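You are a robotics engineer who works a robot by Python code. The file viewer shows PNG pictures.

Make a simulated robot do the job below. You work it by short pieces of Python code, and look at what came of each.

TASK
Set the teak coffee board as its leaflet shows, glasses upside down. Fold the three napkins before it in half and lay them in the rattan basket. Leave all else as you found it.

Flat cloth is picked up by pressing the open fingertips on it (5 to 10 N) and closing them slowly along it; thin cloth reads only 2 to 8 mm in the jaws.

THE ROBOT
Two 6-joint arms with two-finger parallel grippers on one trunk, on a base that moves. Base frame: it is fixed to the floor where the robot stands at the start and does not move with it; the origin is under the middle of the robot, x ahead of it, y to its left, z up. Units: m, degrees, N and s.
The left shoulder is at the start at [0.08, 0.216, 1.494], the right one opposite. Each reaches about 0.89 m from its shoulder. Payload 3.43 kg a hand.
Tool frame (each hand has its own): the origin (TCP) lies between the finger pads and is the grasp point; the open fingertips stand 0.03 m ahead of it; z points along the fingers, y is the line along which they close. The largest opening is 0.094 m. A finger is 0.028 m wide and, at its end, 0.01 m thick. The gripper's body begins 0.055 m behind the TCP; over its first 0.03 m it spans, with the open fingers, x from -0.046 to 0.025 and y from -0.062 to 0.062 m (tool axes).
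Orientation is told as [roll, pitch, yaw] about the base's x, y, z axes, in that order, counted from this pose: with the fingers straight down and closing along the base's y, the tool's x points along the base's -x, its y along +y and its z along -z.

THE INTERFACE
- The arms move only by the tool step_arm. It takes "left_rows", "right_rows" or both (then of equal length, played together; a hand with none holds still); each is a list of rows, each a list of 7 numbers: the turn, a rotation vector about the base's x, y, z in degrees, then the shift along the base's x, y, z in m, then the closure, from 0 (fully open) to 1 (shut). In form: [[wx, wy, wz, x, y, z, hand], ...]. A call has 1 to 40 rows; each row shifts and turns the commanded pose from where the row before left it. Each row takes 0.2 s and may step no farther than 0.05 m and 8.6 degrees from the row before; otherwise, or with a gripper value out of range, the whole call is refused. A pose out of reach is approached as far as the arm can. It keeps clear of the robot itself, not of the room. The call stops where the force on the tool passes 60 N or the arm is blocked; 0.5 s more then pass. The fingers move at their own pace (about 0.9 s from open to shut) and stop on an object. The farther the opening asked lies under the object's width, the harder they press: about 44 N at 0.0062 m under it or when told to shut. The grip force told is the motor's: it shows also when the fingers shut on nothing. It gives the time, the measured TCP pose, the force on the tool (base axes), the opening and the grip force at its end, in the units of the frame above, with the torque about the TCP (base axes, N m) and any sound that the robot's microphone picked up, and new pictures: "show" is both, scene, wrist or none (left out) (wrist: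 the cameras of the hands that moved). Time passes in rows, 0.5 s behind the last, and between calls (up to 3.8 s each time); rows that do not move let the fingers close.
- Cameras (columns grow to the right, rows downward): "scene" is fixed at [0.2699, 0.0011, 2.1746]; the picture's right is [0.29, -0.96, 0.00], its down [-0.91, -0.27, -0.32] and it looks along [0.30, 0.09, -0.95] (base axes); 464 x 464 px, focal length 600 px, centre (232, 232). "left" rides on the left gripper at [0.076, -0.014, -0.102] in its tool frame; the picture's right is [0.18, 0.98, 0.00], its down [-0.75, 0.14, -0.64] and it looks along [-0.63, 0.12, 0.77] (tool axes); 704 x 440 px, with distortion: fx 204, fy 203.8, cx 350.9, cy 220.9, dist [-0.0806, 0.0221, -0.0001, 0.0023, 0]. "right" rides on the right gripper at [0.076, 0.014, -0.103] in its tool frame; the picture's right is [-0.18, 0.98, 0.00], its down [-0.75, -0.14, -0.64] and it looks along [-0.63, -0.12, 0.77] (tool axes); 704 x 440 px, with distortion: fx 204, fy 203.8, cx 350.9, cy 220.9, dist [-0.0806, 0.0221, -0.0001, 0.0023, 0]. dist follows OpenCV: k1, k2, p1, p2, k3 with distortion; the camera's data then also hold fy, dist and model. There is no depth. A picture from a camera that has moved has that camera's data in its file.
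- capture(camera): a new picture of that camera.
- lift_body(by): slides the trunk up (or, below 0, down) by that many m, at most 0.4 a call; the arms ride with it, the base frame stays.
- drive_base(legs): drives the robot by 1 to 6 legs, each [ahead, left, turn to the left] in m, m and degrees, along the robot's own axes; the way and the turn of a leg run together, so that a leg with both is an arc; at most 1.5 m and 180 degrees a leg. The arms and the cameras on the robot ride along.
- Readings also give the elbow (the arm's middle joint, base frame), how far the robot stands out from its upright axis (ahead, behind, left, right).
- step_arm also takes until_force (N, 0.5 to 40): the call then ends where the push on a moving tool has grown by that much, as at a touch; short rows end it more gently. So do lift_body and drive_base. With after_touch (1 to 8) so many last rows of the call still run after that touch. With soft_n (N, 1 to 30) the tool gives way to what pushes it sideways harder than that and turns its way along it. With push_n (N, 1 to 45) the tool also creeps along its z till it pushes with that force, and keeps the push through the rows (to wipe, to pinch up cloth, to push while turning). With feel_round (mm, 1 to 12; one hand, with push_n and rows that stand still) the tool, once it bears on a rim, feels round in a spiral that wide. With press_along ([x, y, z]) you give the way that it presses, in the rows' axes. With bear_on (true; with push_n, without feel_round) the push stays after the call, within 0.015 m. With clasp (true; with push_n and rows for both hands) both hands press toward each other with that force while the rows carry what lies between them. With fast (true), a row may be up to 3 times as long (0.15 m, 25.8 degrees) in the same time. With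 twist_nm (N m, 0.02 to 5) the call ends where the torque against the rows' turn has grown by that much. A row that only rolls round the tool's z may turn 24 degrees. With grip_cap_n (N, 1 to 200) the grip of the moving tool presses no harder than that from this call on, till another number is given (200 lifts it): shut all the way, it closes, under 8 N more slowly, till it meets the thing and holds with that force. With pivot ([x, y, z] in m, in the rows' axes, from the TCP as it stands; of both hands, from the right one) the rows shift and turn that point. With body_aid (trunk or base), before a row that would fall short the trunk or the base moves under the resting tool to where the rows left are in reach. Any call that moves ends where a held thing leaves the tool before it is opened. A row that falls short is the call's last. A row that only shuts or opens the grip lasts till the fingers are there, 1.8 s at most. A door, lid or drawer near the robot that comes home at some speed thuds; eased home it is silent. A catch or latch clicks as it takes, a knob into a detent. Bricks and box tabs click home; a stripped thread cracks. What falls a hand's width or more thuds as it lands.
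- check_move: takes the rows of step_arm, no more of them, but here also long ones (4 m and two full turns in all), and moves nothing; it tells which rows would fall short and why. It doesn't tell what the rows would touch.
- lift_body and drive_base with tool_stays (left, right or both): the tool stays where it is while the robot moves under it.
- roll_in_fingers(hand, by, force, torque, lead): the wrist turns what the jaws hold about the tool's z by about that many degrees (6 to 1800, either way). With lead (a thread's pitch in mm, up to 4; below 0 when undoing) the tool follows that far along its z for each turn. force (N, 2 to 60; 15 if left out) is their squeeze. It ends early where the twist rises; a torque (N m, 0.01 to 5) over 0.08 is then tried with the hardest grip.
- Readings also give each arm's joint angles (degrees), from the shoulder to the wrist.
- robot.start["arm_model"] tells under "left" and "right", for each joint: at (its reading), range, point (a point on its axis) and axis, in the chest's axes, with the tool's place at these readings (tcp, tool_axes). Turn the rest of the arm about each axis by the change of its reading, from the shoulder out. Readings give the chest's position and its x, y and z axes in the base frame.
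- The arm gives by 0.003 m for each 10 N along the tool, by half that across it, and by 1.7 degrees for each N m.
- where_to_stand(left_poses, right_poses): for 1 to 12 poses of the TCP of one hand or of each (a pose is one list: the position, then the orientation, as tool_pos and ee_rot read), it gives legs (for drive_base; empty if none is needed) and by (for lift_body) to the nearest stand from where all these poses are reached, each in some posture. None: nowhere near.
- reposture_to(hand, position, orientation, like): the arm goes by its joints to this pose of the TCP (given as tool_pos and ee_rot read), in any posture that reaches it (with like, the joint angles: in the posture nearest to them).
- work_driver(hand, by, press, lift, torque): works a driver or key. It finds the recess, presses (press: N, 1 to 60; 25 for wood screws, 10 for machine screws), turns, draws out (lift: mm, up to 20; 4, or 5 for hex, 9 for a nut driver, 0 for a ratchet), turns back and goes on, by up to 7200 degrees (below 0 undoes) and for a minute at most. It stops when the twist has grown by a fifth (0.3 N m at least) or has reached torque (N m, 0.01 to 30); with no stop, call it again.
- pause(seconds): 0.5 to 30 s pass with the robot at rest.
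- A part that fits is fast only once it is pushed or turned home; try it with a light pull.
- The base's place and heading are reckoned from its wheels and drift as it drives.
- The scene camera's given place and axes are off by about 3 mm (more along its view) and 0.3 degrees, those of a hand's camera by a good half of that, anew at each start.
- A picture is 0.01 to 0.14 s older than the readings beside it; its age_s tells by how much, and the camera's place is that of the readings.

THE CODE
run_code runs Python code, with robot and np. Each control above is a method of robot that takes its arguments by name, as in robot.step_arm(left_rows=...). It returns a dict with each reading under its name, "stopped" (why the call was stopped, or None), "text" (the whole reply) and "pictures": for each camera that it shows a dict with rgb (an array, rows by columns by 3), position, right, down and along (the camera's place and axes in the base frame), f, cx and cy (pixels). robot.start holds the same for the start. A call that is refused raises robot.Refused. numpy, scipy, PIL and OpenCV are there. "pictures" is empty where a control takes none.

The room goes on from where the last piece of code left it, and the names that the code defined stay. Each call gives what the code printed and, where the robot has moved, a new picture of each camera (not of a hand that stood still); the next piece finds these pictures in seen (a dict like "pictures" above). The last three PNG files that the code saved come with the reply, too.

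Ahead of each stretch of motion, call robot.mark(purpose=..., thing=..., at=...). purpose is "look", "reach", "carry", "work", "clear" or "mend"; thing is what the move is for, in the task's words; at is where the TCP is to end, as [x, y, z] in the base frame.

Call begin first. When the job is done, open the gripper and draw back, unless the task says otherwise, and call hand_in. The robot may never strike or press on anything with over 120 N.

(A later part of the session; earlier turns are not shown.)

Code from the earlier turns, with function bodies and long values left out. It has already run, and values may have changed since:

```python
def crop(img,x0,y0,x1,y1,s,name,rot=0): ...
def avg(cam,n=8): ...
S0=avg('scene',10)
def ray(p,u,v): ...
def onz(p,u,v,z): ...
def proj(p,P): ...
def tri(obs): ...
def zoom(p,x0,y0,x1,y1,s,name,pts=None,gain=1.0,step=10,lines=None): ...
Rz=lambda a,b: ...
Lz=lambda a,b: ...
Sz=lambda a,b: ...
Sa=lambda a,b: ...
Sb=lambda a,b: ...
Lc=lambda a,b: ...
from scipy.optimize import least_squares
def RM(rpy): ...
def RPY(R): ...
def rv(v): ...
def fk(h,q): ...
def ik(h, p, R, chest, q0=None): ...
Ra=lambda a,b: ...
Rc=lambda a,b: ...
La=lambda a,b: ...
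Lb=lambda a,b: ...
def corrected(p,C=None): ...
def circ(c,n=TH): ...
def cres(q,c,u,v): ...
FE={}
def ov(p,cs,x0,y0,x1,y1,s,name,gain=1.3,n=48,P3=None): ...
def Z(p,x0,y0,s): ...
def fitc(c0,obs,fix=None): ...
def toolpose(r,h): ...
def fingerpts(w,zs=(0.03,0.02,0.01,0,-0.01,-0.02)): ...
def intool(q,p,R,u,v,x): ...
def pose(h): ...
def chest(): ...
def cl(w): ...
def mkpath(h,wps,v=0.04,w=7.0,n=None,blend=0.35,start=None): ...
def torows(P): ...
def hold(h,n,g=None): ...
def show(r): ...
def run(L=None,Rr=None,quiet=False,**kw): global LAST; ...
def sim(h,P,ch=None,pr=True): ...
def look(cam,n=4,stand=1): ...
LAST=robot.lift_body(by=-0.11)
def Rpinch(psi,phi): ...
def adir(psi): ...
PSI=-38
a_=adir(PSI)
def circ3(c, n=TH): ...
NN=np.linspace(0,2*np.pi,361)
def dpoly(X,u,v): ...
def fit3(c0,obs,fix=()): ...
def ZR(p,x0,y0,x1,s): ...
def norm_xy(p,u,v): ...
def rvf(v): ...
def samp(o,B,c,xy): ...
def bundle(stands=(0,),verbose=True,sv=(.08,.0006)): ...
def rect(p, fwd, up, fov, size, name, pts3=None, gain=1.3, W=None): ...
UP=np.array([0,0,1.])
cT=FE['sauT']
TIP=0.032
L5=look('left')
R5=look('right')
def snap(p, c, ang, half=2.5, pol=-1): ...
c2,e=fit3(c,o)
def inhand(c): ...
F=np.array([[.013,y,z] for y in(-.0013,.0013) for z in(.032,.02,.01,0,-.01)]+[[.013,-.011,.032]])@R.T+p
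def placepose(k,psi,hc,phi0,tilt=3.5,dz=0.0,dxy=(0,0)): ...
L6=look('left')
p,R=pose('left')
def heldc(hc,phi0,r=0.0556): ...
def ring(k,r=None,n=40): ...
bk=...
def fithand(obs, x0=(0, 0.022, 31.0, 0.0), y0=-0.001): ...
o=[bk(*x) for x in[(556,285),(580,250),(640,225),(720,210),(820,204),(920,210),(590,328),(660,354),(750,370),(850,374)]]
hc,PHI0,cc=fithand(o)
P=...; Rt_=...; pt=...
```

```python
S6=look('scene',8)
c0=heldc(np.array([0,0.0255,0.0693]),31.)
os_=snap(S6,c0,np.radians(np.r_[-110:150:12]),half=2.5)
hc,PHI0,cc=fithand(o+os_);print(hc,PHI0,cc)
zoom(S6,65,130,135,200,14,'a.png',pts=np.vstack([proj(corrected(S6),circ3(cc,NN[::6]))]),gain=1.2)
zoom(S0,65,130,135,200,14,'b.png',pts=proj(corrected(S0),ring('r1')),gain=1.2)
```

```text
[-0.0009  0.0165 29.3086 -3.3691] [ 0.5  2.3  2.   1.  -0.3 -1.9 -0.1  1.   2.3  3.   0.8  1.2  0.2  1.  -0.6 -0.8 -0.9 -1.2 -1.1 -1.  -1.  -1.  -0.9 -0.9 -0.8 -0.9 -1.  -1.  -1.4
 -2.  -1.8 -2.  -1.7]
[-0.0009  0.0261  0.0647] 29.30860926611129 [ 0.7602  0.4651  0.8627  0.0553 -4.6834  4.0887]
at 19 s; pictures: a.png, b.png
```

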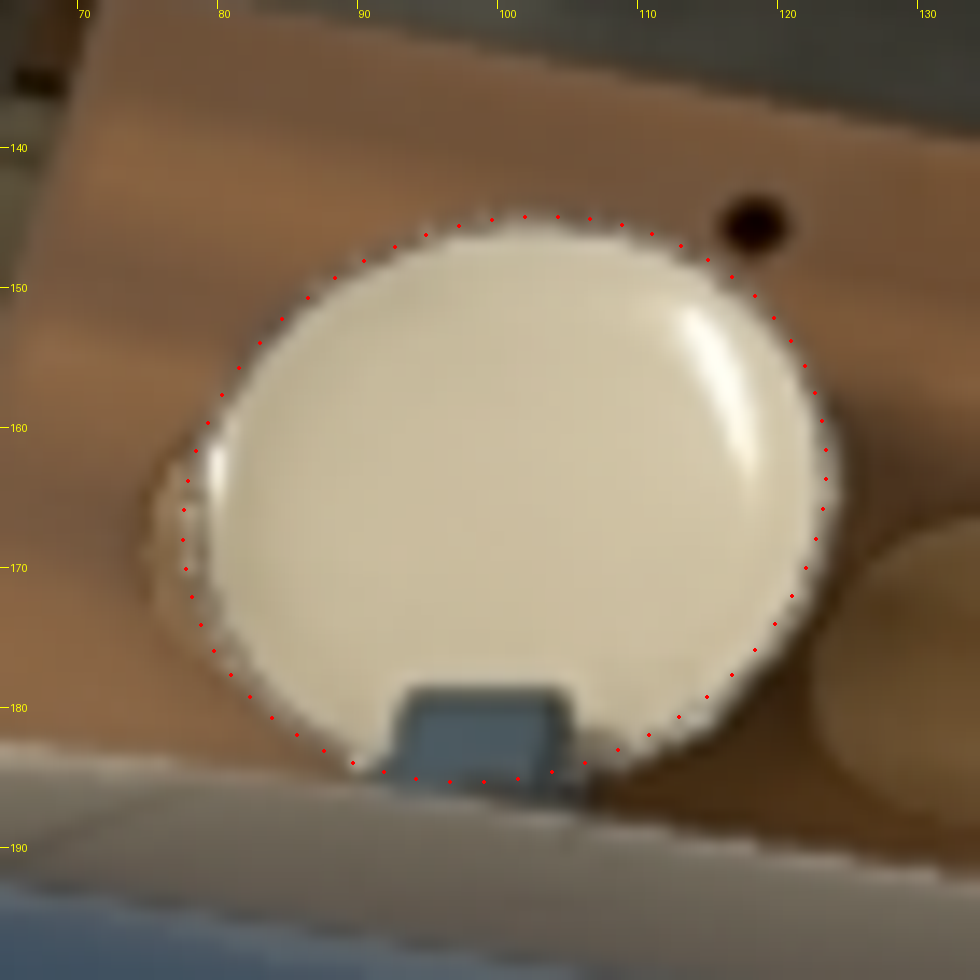

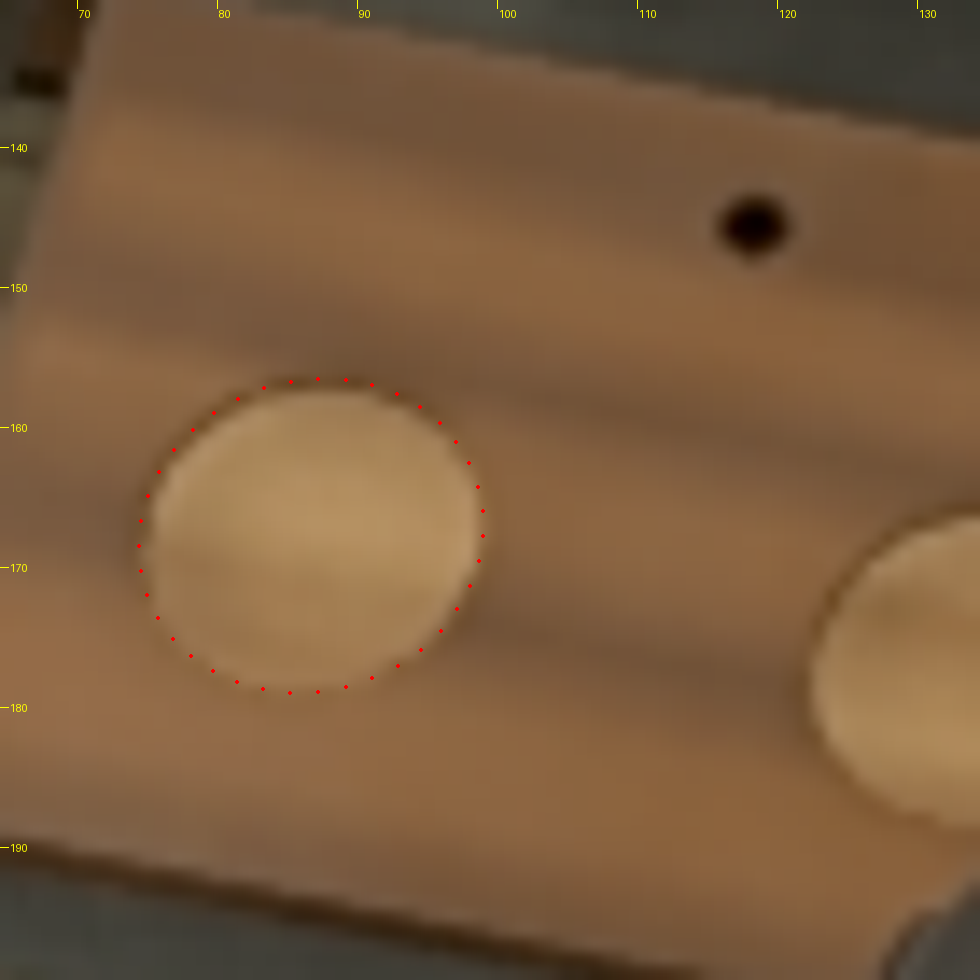

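```python
def fithand(obs,sobs,x0=(0,0.022,31.,0.,0.053,-0.001)):
    V={id(o[0]):corrected(o[0]) for o in obs+sobs};p,R=pose('left')
    def mk(x,r=0.0553):
        ph=np.radians(x[2]);u=np.array([0,np.sin(ph),np.cos(ph)]);n=np.array([0,np.cos(ph),-np.sin(ph)]);Q=rv(u*x[3])
        hc=np.array([x[0],x[5],x[1]])+0.0553*u;n=R@(Q@n);v=np.cross(UP,n);w=v/max(np.linalg.norm(v),1e-9)*np.degrees(np.arcsin(np.linalg.norm(v)))
        return hc,np.r_[p+R@hc,r,w[:2]]
    def f(x):
        X={i:proj(q,circ3(mk(x,x[4] if q['cam']=='scene' else .0553)[1],NN)) for i,q in V.items()};return [dpoly(X[id(p_)],u,v) for p_,u,v in obs+sobs]+[x[3]/2,(x[5]+.001)/.002]
    s=least_squares(f,x0,x_scale=[1e-3,1e-3,1,1,1e-3,1e-3]);print(s.x,np.round(s.fun,1));return mk(s.x)[0],s.x[2],mk(s.x)[1]
z_=Z(S6,65,130,14)
os_=[z_(*x) for x in[(530,222),(400,243),(280,325),(205,440),(190,530),(215,640),(300,740),(640,768),(740,705),(815,600),(843,490),(820,380),(750,290),(650,235)]]
hc,PHI0,cc=fithand(o,os_);print(hc,PHI0,cc)
hc_,PHI0_,cc=fithand(o,snap(S6,c0,np.radians(np.r_[-110:150:12]),half=2.5));print(hc_,PHI0_,cc)
```

```text
[-0.0013  0.0181 31.5389 -0.6093  0.0555 -0.0042] [ 0.5  0.5  0.4  0.2  0.1 -0.3  0.7  0.4  0.1 -0.5 -0.6 -0.2 -0.6 -0.5 -0.6 -0.4 -0.1  0.6  0.7  0.6  0.6  0.4  0.1 -0.1 -0.3 -1.6]
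[-0.0013  0.0247  0.0652] 31.538868732961628 [ 0.76    0.4647  0.8613  0.0553 -1.3872  2.7758]
[-0.0016  0.0187 31.6372 -0.5067  0.0526 -0.0042] [ 0.7  0.6  0.4  0.2  0.2 -0.2  0.8  0.4  0.1 -0.6  0.7  1.3  0.4  1.4  0.   0.1  0.1 -0.2 -0.1 -0.1 -0.2 -0.4 -0.3 -0.3 -0.2 -0.2 -0.2  0.  -0.2
 -0.6 -0.4 -0.5 -0.3 -1.6]
[-0.0016  0.0248  0.0658] 31.63719053227617 [ 0.7606  0.4646  0.861   0.0553 -1.2601  2.7121]
at 19 s; pictures: none, as the robot has not moved
```

```python
hc=np.array([-0.001,0.0248,0.067]);PHI0=31.6
pt,Rt_=placepose('r1',35,hc,PHI0,dxy=(0.0005,0))
P=mkpath('left',[(pt+[0,0,0.02],Rt_,None),(pt+[0,0,0.006],Rt_,None)],v=0.02,w=5)
def chk(L=None,Rr=None):
    a={}
    if L and Rr:
        n=max(len(L),len(Rr));L=L+hold('left',n-len(L),L[-1][6]);Rr=Rr+hold('right',n-len(Rr),Rr[-1][6])
    if L: a['left_rows']=L
    if Rr: a['right_rows']=Rr
    t=robot.check_move(**a)['text']
    if t.strip()!='every row is in reach': raise RuntimeError(t)
def go(L=None,Rr=None,**kw): chk(L,Rr);return run(L,Rr,**kw)
robot.mark(purpose="carry",thing="top saucer",at=list(map(float,pt)))
go(torows(P));print(pt)
L7=look('left');S7=look('scene',8)
c0=heldc(hc,PHI0,0.0553)
bk=rect(L7,FE['r1'][:3]+[0.0,-0.01,0.01],UP,65,(1400,800),'a.png',np.vstack([circ3(c0,NN[::8]),ring('r1'),ring('h1',.007,12),[FE['brd_fl']]]))
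zoom(S7,55,130,125,200,14,'b.png',pts=np.vstack([proj(corrected(S7),circ3(c0,NN[::6]))]),gain=1.2)
cs=c0.copy();cs[3]=0.053;print(c0,fit3(cs,snap(S7,cs,np.radians(np.r_[-110:150:12]),half=2.0),fix=(2,4,5)))
```

```text
left [0.7054, 0.4732, 0.8523] [55.4, 0.0, -54.8] w 0.0026 gf 44.0 F [0.2, 1.4, 0.9] q [8.0, -25.8, 0.0, 109.4, -38.0, -37.8, -42.0]
right [0.8307, -0.0459, 0.9067] [-0.1, 0.2, 0.0] w 0.0 gf 33.8 F [-0.4, 0.9, -3.2] q [-4.5, 16.3, 0.0, 92.1, -0.1, -108.7, 4.5]
t 20.1 chest [0.3025, 0.1342, 1.3836] stopped None
>> left joints allow a turn about the tool's z of: [130.0, -210.0]
[0.705  0.4736 0.8468]
[ 0.7625  0.5123  0.8347  0.0553 -1.7293  2.4514] (array([ 0.7596,  0.5109,  0.8347,  0.0538, -1.7293,  2.4514]), array([-0.1, -0.2,  0.1, -0.1, -0.3,  0.1,  0.1,  0.1,  0.1,  0.2,  0.2,  0.2, -0. , -0.1,  0.1, -0.1, -0.4, -0.4, -0.8,  0.5,  0.4,  0.4]))
at 20 s; pictures: scene, left, a.png, b.png
```

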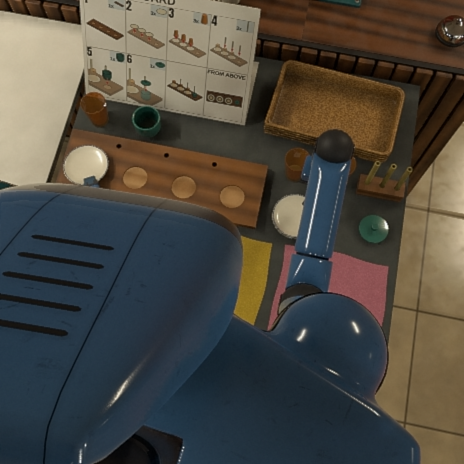

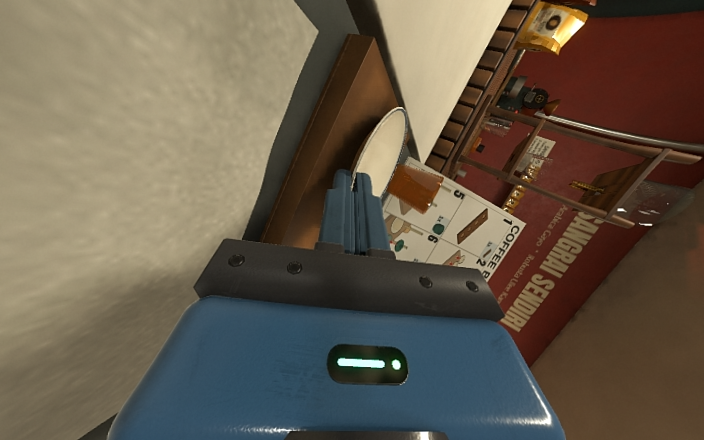

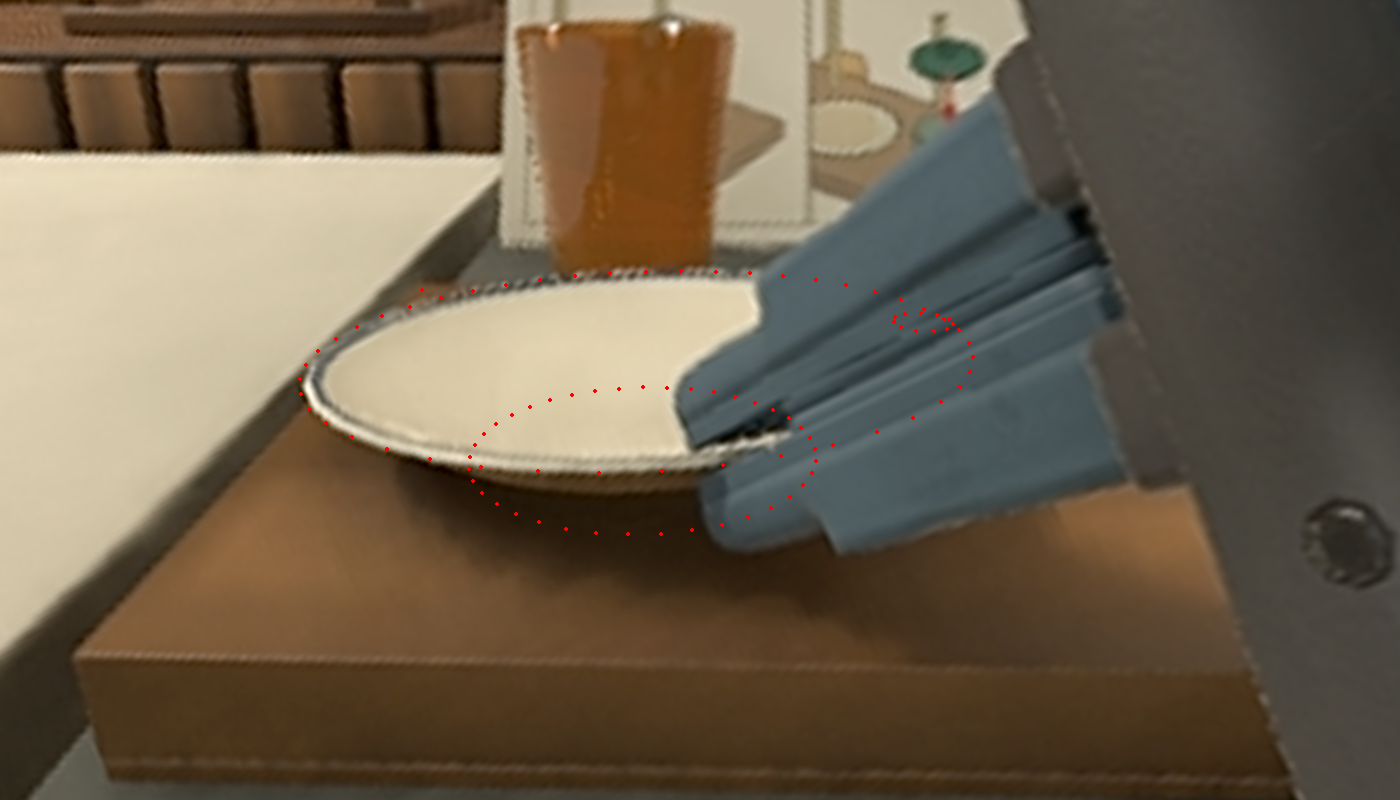

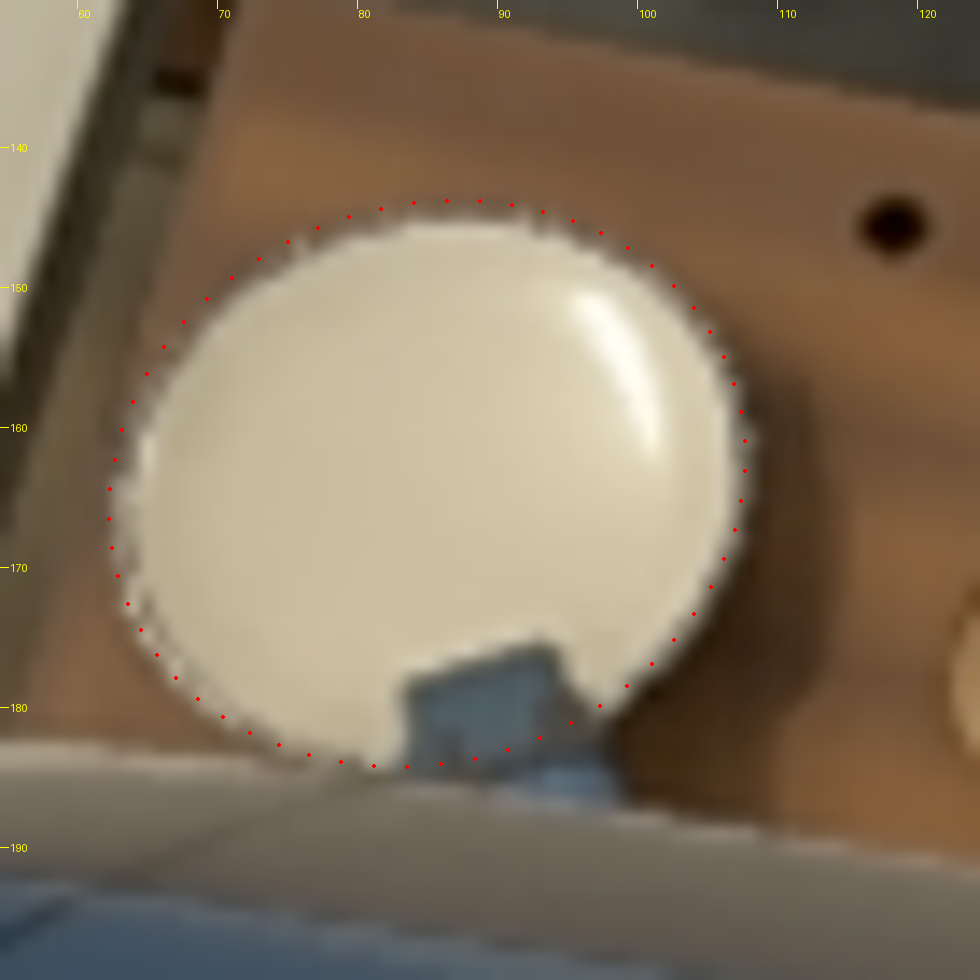

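```python
p,R=pose('left');a=adir(35)
go([[0,0,0,0,0,-0.0035,1],[0,0,0,0,0,-0.002,1]])
robot.mark(purpose="clear",thing="saucer",at=list(map(float,p-a*0.03)))
g=cl(0.014)
back=[[0,0,0,*(-a*d+[0,0,dz]),g] for d,dz in[(0.003,0),(0.005,0),(0.008,0.001),(0.008,0.004),(0.004,0.006)]]
go([[0,0,0,0,0,0.0005,g],[0,0,0,0,0,0,g],[0,0,0,0,0,0,g]]+back)
L8=look('left');S8=look('scene',8)
cS=np.r_[FE['r1'][:2],0.827,0.0553,0,0]
bk=rect(L8,FE['r1'][:3]+[0.0,-0.01,0.01],UP,55,(1400,800),'a.png',circ3(cS,NN[::8]))
zoom(S8,55,130,125,200,14,'b.png',pts=np.vstack([proj(corrected(S8),circ3(cS,NN[::6]))]),gain=1.2)
```

```text
left [0.7059, 0.4731, 0.8475] [55.4, 0.0, -54.8] w 0.0026 gf 43.6 F [-0.1, 1.6, 0.9] q [8.0, -25.5, 0.0, 108.3, -38.7, -37.0, -41.2]
right [0.8307, -0.0459, 0.9066] [-0.1, 0.2, 0.0] w 0.0 gf 33.4 F [-0.4, 0.9, -3.3] q [-4.5, 16.3, 0.0, 92.1, -0.1, -108.7, 4.5]
t 20.8 chest [0.3025, 0.1342, 1.3836] stopped None
>> left joints allow a turn about the tool's z of: [130.0, -210.0]
left [0.6816, 0.457, 0.8591] [55.4, 0.0, -54.8] w 0.0135 gf 0.0 F [-0.3, 1.2, 1.3] q [3.6, -29.9, 0.0, 112.9, -42.1, -40.0, -36.0]
right [0.8305, -0.0461, 0.9068] [-0.1, 0.2, 0.0] w 0.0 gf 34.4 F [-0.5, 0.5, -2.6] q [-4.5, 16.3, 0.0, 92.2, -0.1, -108.7, 4.5]
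t 23.2 chest [0.3022, 0.134, 1.3835] stopped None
>> left joints allow a turn about the tool's z of: [130.0, -210.0]
at 23 s; pictures: scene, left, a.png, b.png
```

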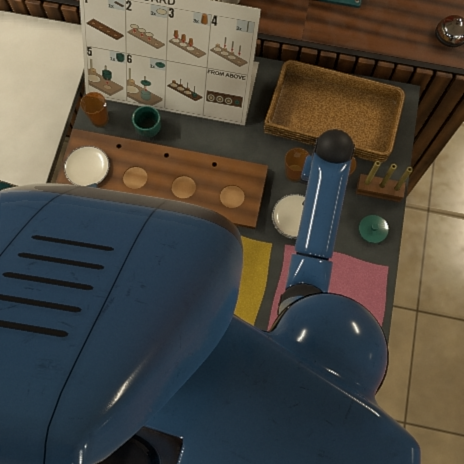

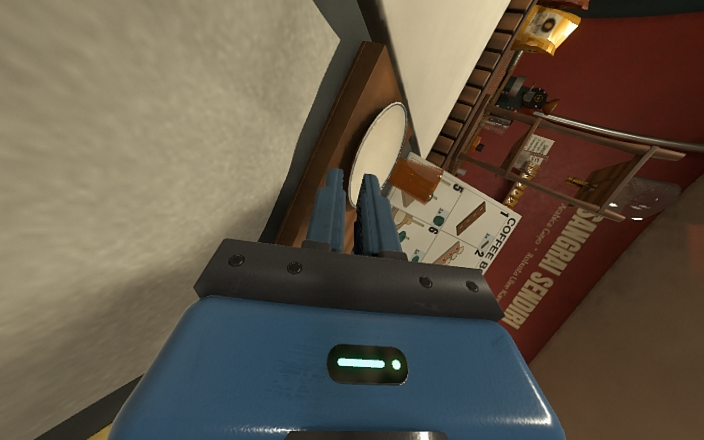

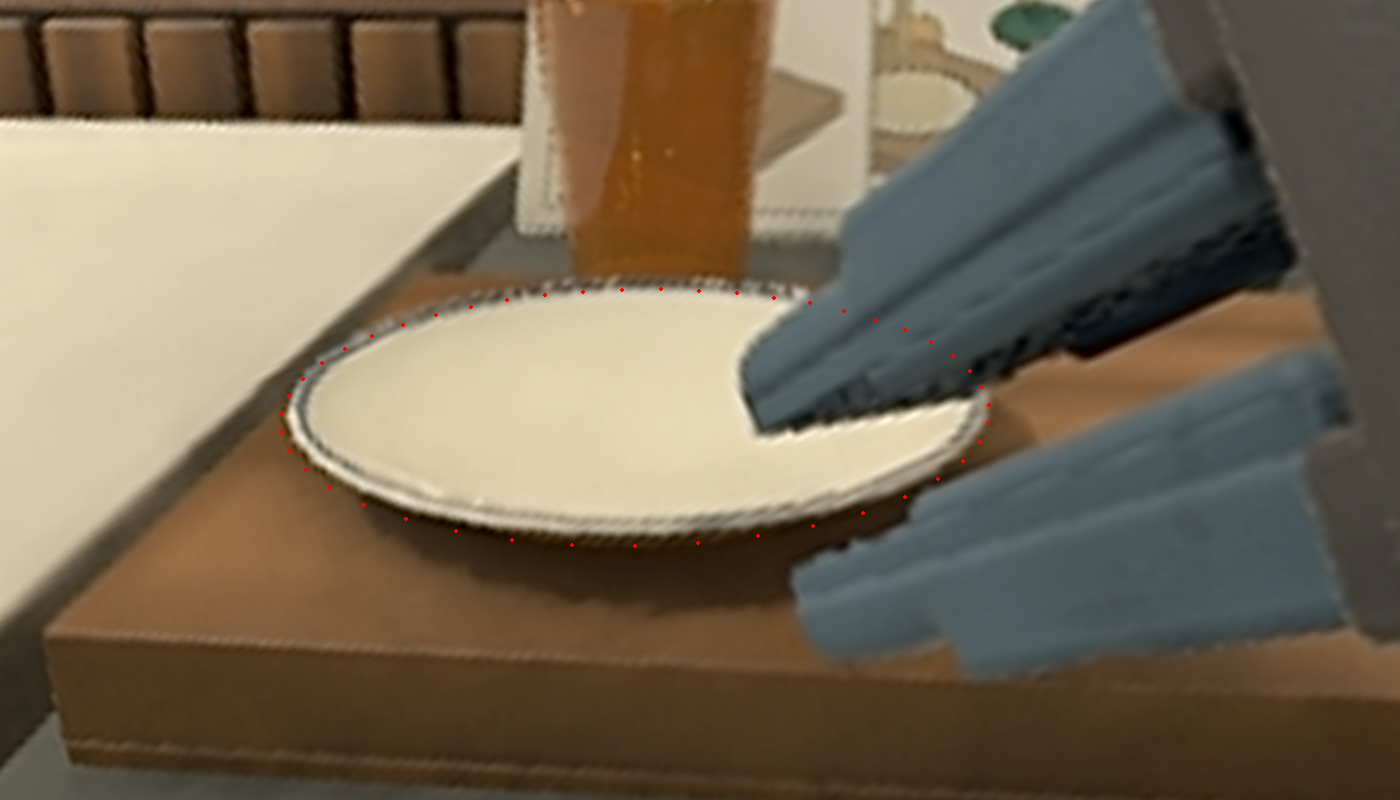

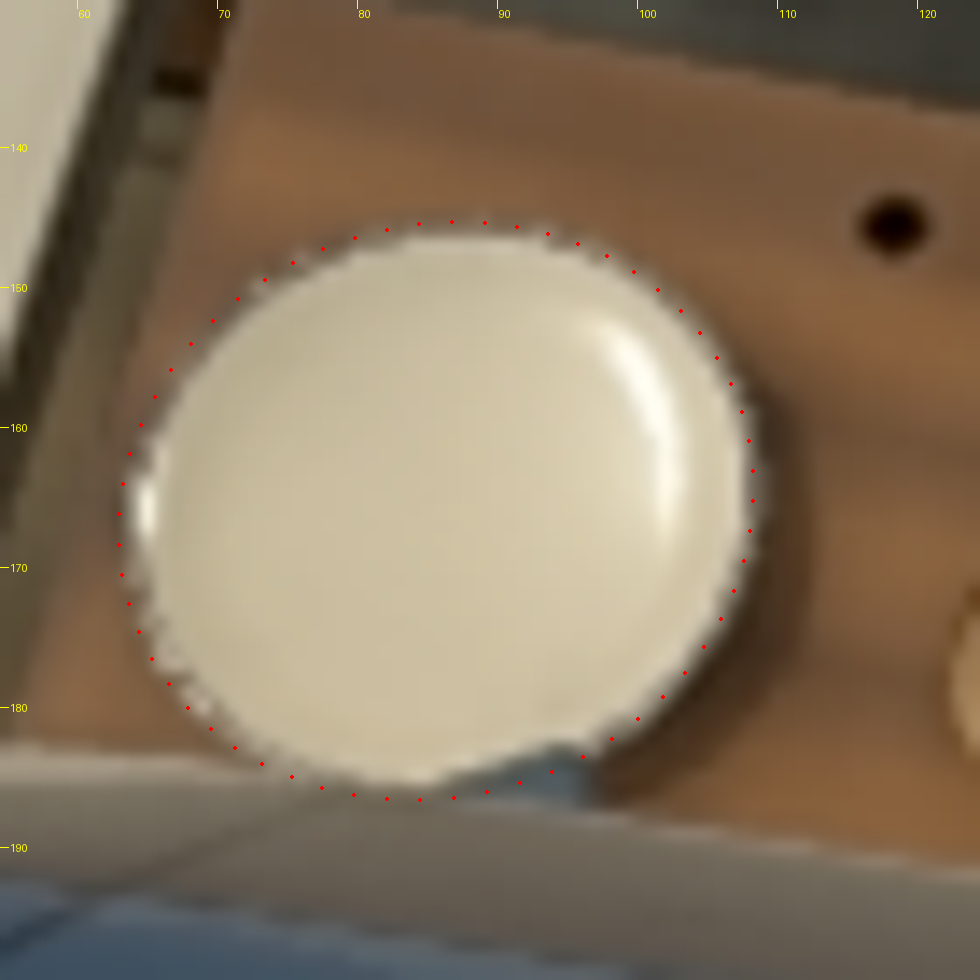

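```python
o=[bk(*x) for x in[(285,415),(320,355),(420,308),(540,284),(660,276),(790,287),(987,405),(950,460),(850,505),(720,531),(600,534),(470,521),(360,491),(305,452)]]
z_=Z(S8,55,130,14)
os_=[z_(*x) for x in[(450,220),(320,248),(205,325),(140,430),(126,530),(160,665),(260,762),(410,797),(640,722),(725,620),(762,490),(730,370),(650,280),(560,235)]]
print(fit3(cS,o+os_,fix=(3,)));print(fit3(cS,o+os_))
q=corrected(L8)
for x in[(45,633),(420,272)]: print(onz(q,*bk(*x)[1:],0.8154))
print(FE['brd_fl'],FE['brd_fl']+FE['brd_nr']-FE['brd_fr'])
```

```text
(array([ 0.7611,  0.5112,  0.829 ,  0.0553, -0.061 , -0.5061]), array([-0.1, -0. ,  0.1,  0. ,  0.2, -0. , -1. , -0.3, -0.1,  0.2, -0. , -0.1,  0.2, -0.3, -0.3, -0.2, -0.1, -0.2, -0.4, -0. ,  0.3,  0.1,  0.4,
        0.4,  0.5,  0.1, -0.2, -0.3]))
(array([ 0.7609,  0.5113,  0.8291,  0.055 ,  0.0713, -0.6616]), array([ 0.1,  0. ,  0. , -0.1,  0.1,  0. , -0.6, -0.2, -0.1,  0.2, -0.1, -0.1,  0.2, -0.2, -0.2, -0.1,  0.1, -0.1, -0.4,  0. ,  0.3,  0.1,  0.5,
        0.5,  0.7,  0.4,  0. , -0.1]))
[0.6928 0.5729 0.8154]
[0.8584 0.5873 0.8154]
[0.853  0.5848 0.8154] [0.69   0.5706 0.8154]
at 23 s; pictures: none, as the robot has not moved
```

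```python
R8=look('right')
c2_=np.r_[FE['sau2'][:3],0.0553,0,0]
ov(R8,[FE['sau2']],300,20,480,180,5,'b.png')
Rp=Rpinch(PSI,38);zt,yt=Rp[:,2],Rp[:,1]
rim=np.array([0.7429,0.0211,0.841-0.0088])
g2=rim+yt*0.002+zt*(0.011-TIP)
p,R=pose('left')
PL=mkpath('left',[(p+[0.005,-0.04,0.025],None,None),(g2-zt*0.06+[0,0.02,0.0],Rp,cl(.017)),(g2-zt*0.022,Rp,cl(.017))],v=0.04)
pr,Rr_=pose('right')
PR=mkpath('right',[([0.8307,-0.046,0.866],None,1),([0.8307,-0.046,0.8532],None,1)],v=0.008)
rr=torows(PR);ll=torows(PL);sim('left',PL)
robot.mark(purpose="reach",thing="second saucer",at=list(map(float,g2)))
go(ll,hold('right',max(0,len(ll)-len(rr)))+rr)
L9=look('left');R9=look('right')
cT2=cT-np.array([0,0,0.0088,0,0,0])
bk=rect(L9,[0.775,-0.005,0.82],UP,50,(1400,700),'a.png',circ3(cT2,NN[::10]))
```

```text
left 15 rows; err 0.0 elbow z 1.02 max dq 8 end q [-45.  -9. 100.  -9. -39. -79.] min [-45. -31. 100. -46. -52. -80.] max [  4.  -9. 118.  -8. -39. -28.]
left [0.7179, 0.0406, 0.8601] [51.7, 0.0, -127.9] w 0.0165 gf 0.0 F [1.0, -0.7, 2.1] q [-45.3, -9.3, 0.0, 100.1, -9.1, -39.7, -78.4]
right [0.8311, -0.0462, 0.8539] [-0.1, 0.2, 0.0] w 0.0 gf 34.1 F [-1.0, 0.0, -1.1] q [-4.5, 15.3, 0.0, 84.1, -0.1, -99.6, 4.5]
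t 26.5 chest [0.3026, 0.1338, 1.3836] stopped None
>> left joints allow a turn about the tool's z of: [90.0, -250.0]
>> right joints allow a turn about the tool's z of: [160.0, -170.0]
at 27 s; pictures: scene, right, left, b.png, a.png
```

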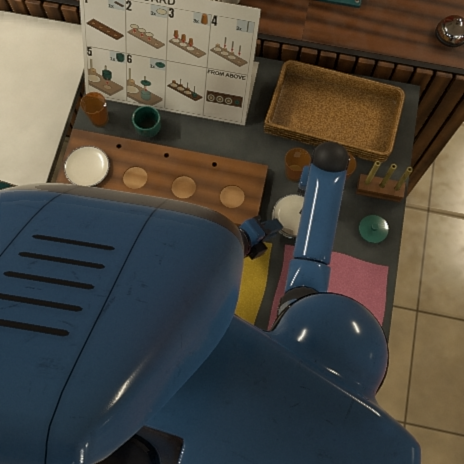

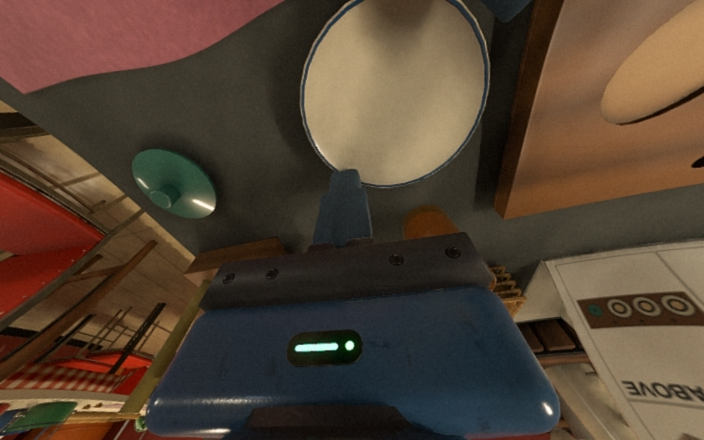

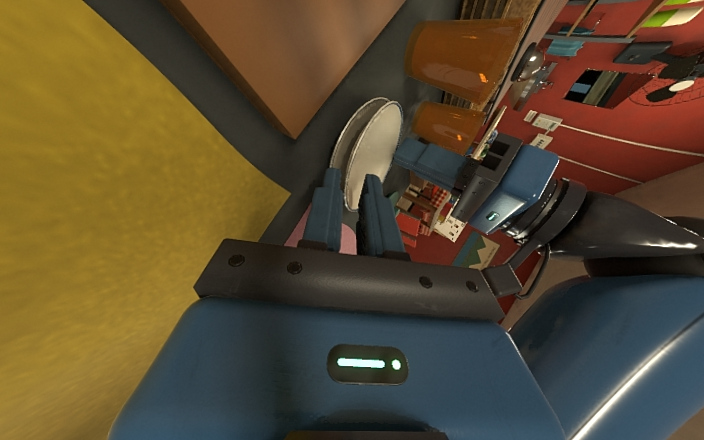

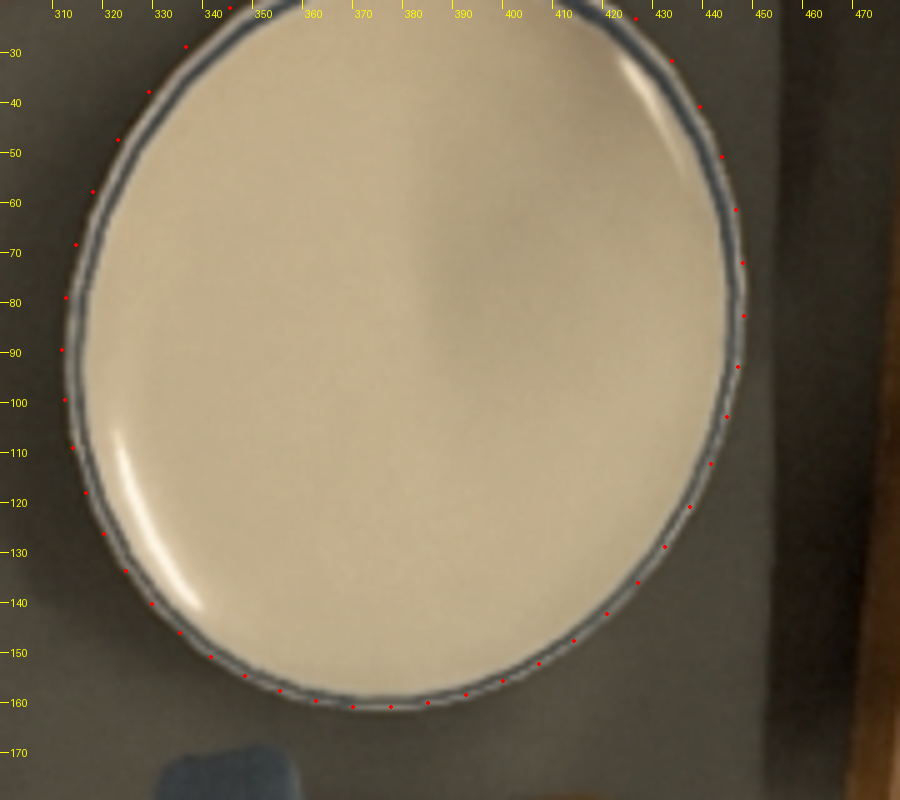

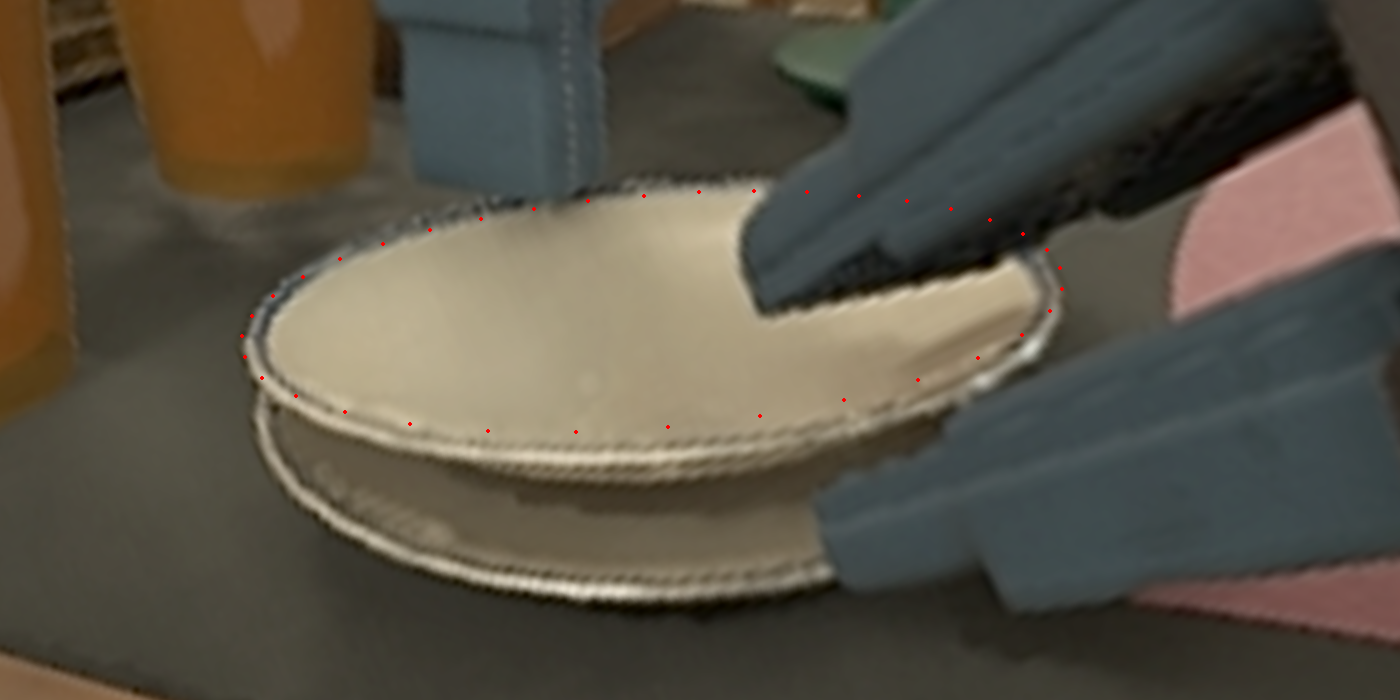

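```python
PL=mkpath('left',[(g2,Rp,None)],v=0.008)
go(hold('left',2)+torows(PL),[[0,0,0,0,0,-0.0013,1]]);print(g2)
L9=look('left',2)
bk=rect(L9,[0.775,-0.005,0.82],UP,55,(1400,700),'a.png',circ3(cT2,NN[::10]))
```

```text
left [0.7303, 0.0315, 0.8471] [52.0, -0.2, -128.2] w 0.0165 gf 0.1 F [1.1, -0.7, 1.9] q [-44.6, -6.7, 0.0, 95.1, -8.2, -36.8, -79.4]
right [0.8306, -0.0461, 0.8524] [-0.1, 0.2, 0.0] w 0.0 gf 34.0 F [-2.4, 0.2, -2.6] q [-4.5, 15.2, 0.0, 83.9, 0.0, -99.4, 4.5]
t 28.3 chest [0.3024, 0.1341, 1.3836] stopped None
>> left joints allow a turn about the tool's z of: [90.0, -250.0]
>> right joints allow a turn about the tool's z of: [160.0, -170.0]
[0.7308 0.0305 0.8467]
at 28 s; pictures: scene, left, a.png
```

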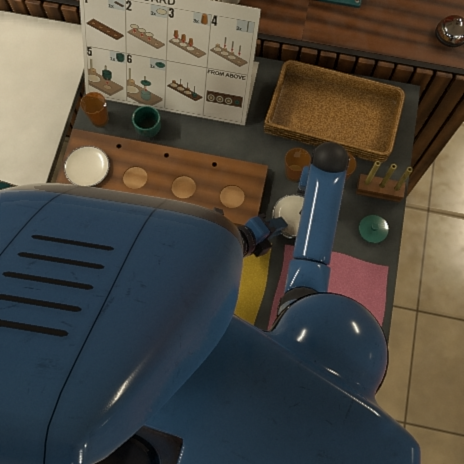

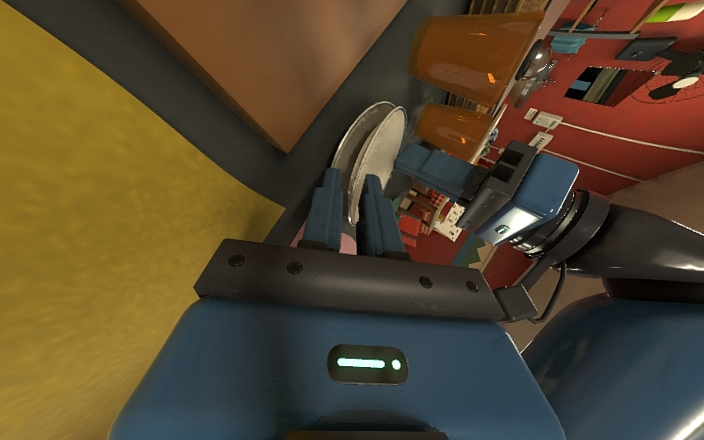

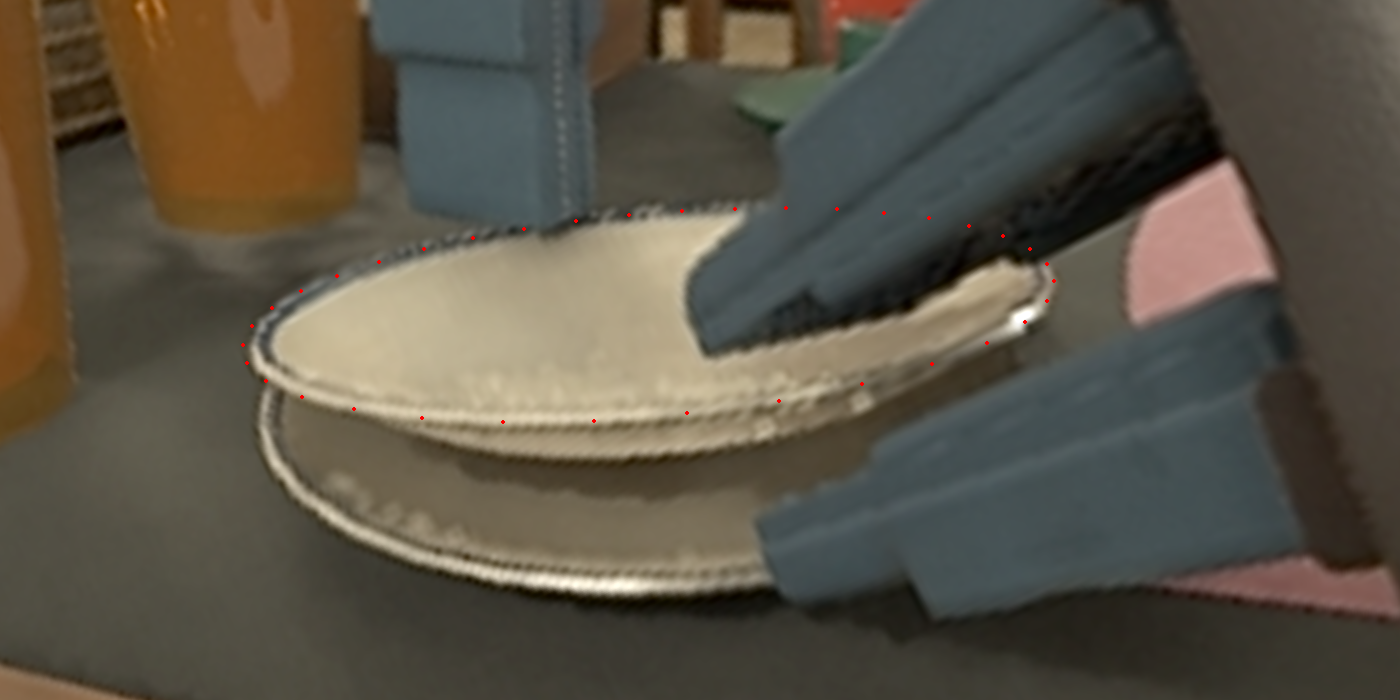

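```python
run(hold('left',1,1.0),quiet=True);print(LAST['left_width'])
p,R=pose('left');pr,Rr_=pose('right')
pt,Rt_=placepose('r2',22,hc,PHI0,dxy=(0.0005,0))
PR=mkpath('right',[(pr+[0,0,0.04],None,None)],n=4)
PL=mkpath('left',[(p+[0,0,0.022]-a_*0.004,None,None)],n=3)
PL2=mkpath('left',[(p+[0,0,0.036]-a_*0.035,None,None),(pt+[0,-0.02,0.035],Rt_,None),(pt+[0,0,0.012],Rt_,None)],v=0.035,w=6,start=PL[-1])
sim('left',PL+PL2[1:])
robot.mark(purpose="carry",thing="second saucer",at=list(map(float,pt)))
go(hold('left',1)+torows(PL)+torows(PL2),torows(PR))
def checkheld(k):
    global Lh,Sh,bk,c0
    Lh=look('left');Sh=look('scene',8)
    c0=heldc(hc,PHI0,0.0553)
    bk=rect(Lh,FE[k][:3]+[0.0,-0.01,0.015],UP,65,(1400,800),'a.png',np.vstack([circ3(c0,NN[::8]),ring(k)]))
    u,v=proj(corrected(Sh),c0[:3])[0].astype(int)
    zoom(Sh,u-35,v-35,u+35,v+35,14,'b.png',pts=np.vstack([proj(corrected(Sh),circ3(c0,NN[::6]))]),gain=1.2);print(u-35,v-35,c0,FE[k])
checkheld('r2')
```

```text
0.0026
left 17 rows; err 0.0 elbow z 1.02 max dq 7 end q [-15. -28. 112. -44. -45. -32.] min [-45. -28.  95. -45. -51. -80.] max [-15.  -7. 116.  -8. -37. -31.]
left [0.7076, 0.3658, 0.8583] [54.9, 0.0, -67.9] w 0.0026 gf 43.7 F [-0.1, 0.7, 1.1] q [-15.5, -27.7, 0.0, 111.9, -44.6, -45.3, -31.4]
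right [0.8308, -0.0461, 0.8916] [-0.1, 0.2, 0.0] w 0.0 gf 33.6 F [-0.9, 2.9, -2.6] q [-4.5, 15.9, 0.0, 90.0, -0.1, -106.1, 4.5]
t 33.7 chest [0.3024, 0.1342, 1.3836] stopped None
>> left joints allow a turn about the tool's z of: [140.0, -200.0]
>> right joints allow a turn about the tool's z of: [160.0, -170.0]
98 137 [ 0.772   0.3909  0.8401  0.0553 -1.3168  3.2429] [0.7709 0.3901 0.8154 0.03  ]
at 34 s; pictures: scene, right, left, a.png, b.png
```

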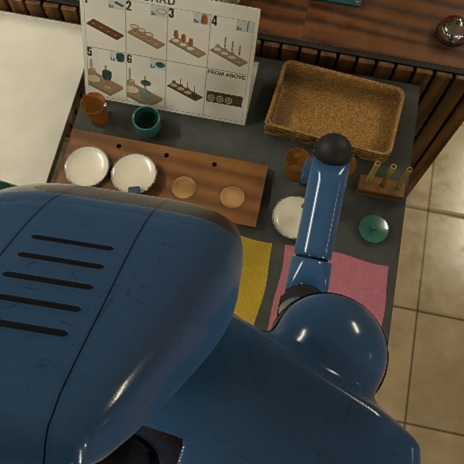

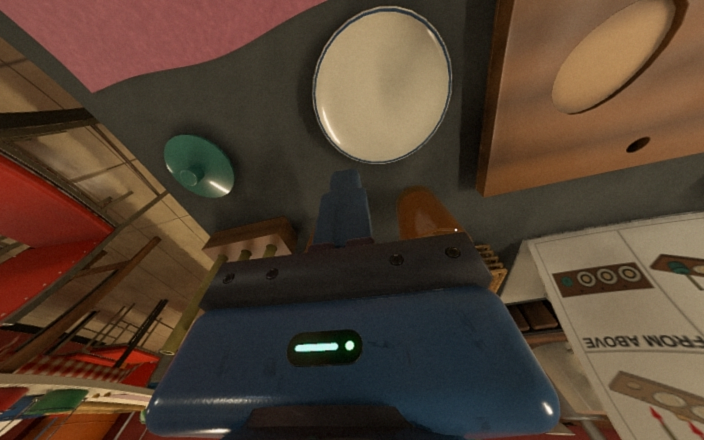

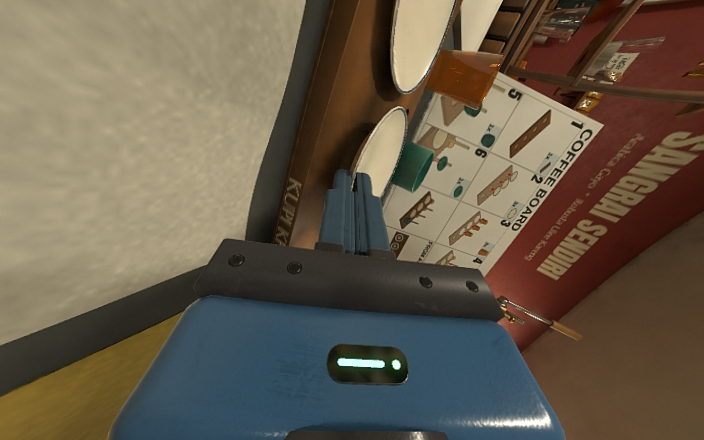

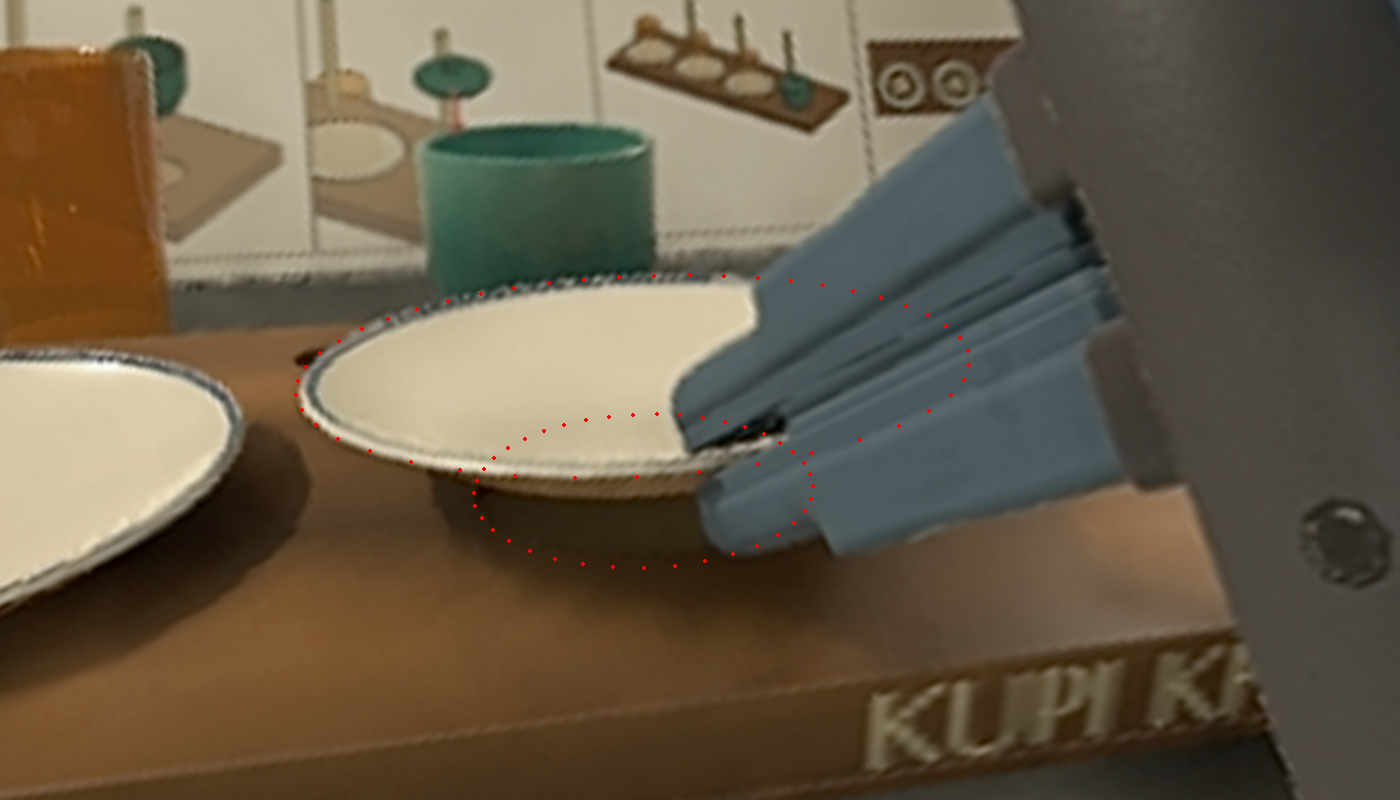

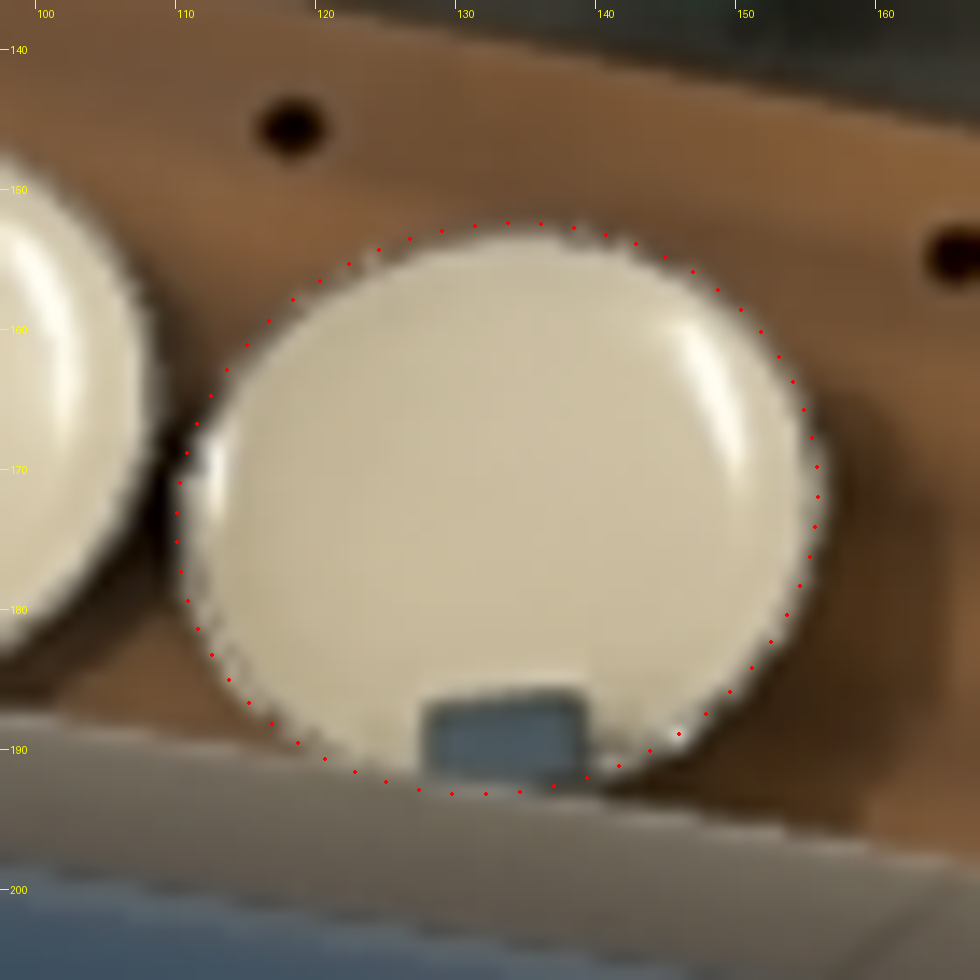

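```python
def setdown(k,psi,pt):
    global bk,Lh,Sh,cS
    p,R=pose('left');a=adir(psi);d=pt+[0,0,0.0005]-p
    go([[0,0,0,*(d*f),1] for f in(0.45,0.35,0.2)],quiet=True);print(pose('left')[0],LAST['left_wrist_force'])
    robot.mark(purpose="clear",thing="saucer",at=list(map(float,pt-a*0.028+[0,0,.012])))
    g=cl(0.014)
    back=[[0,0,0,*(-a*d+[0,0,dz]),g] for d,dz in[(0.003,0),(0.005,0),(0.008,0.001),(0.008,0.004),(0.004,0.006)]]
    go([[0,0,0,0,0,0.0005,g],[0,0,0,0,0,0,g],[0,0,0,0,0,0,g]]+back)
    Lh=look('left');Sh=look('scene',8)
    cS=np.r_[FE[k][:2],0.8287,0.0553,0,0]
    bk=rect(Lh,FE[k][:3]+[0.0,-0.01,0.01],UP,55,(1400,800),'a.png',circ3(cS,NN[::8]))
    u,v=proj(corrected(Sh),cS[:3])[0].astype(int)
    zoom(Sh,u-35,v-35,u+35,v+35,14,'b.png',pts=np.vstack([proj(corrected(Sh),circ3(cS,NN[::6]))]),gain=1.2);print(u-35,v-35)
setdown('r2',22,pt)
```

```text
[0.7081 0.3646 0.8484] [0.9, 1.7, 2.2]
left [0.6818, 0.3547, 0.8591] [55.0, 0.0, -68.0] w 0.0135 gf 0.2 F [1.3, 1.2, 1.9] q [-22.0, -31.0, 0.0, 113.7, -49.1, -48.9, -23.8]
right [0.8302, -0.0463, 0.892] [-0.1, 0.2, 0.0] w 0.0 gf 34.5 F [0.2, 3.1, -2.0] q [-4.5, 15.8, 0.0, 90.2, -0.1, -106.2, 4.5]
t 37.0 chest [0.3023, 0.134, 1.3835] stopped None
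>> left joints allow a turn about the tool's z of: [140.0, -190.0]
98 139
at 37 s; pictures: scene, left, a.png, b.png
```

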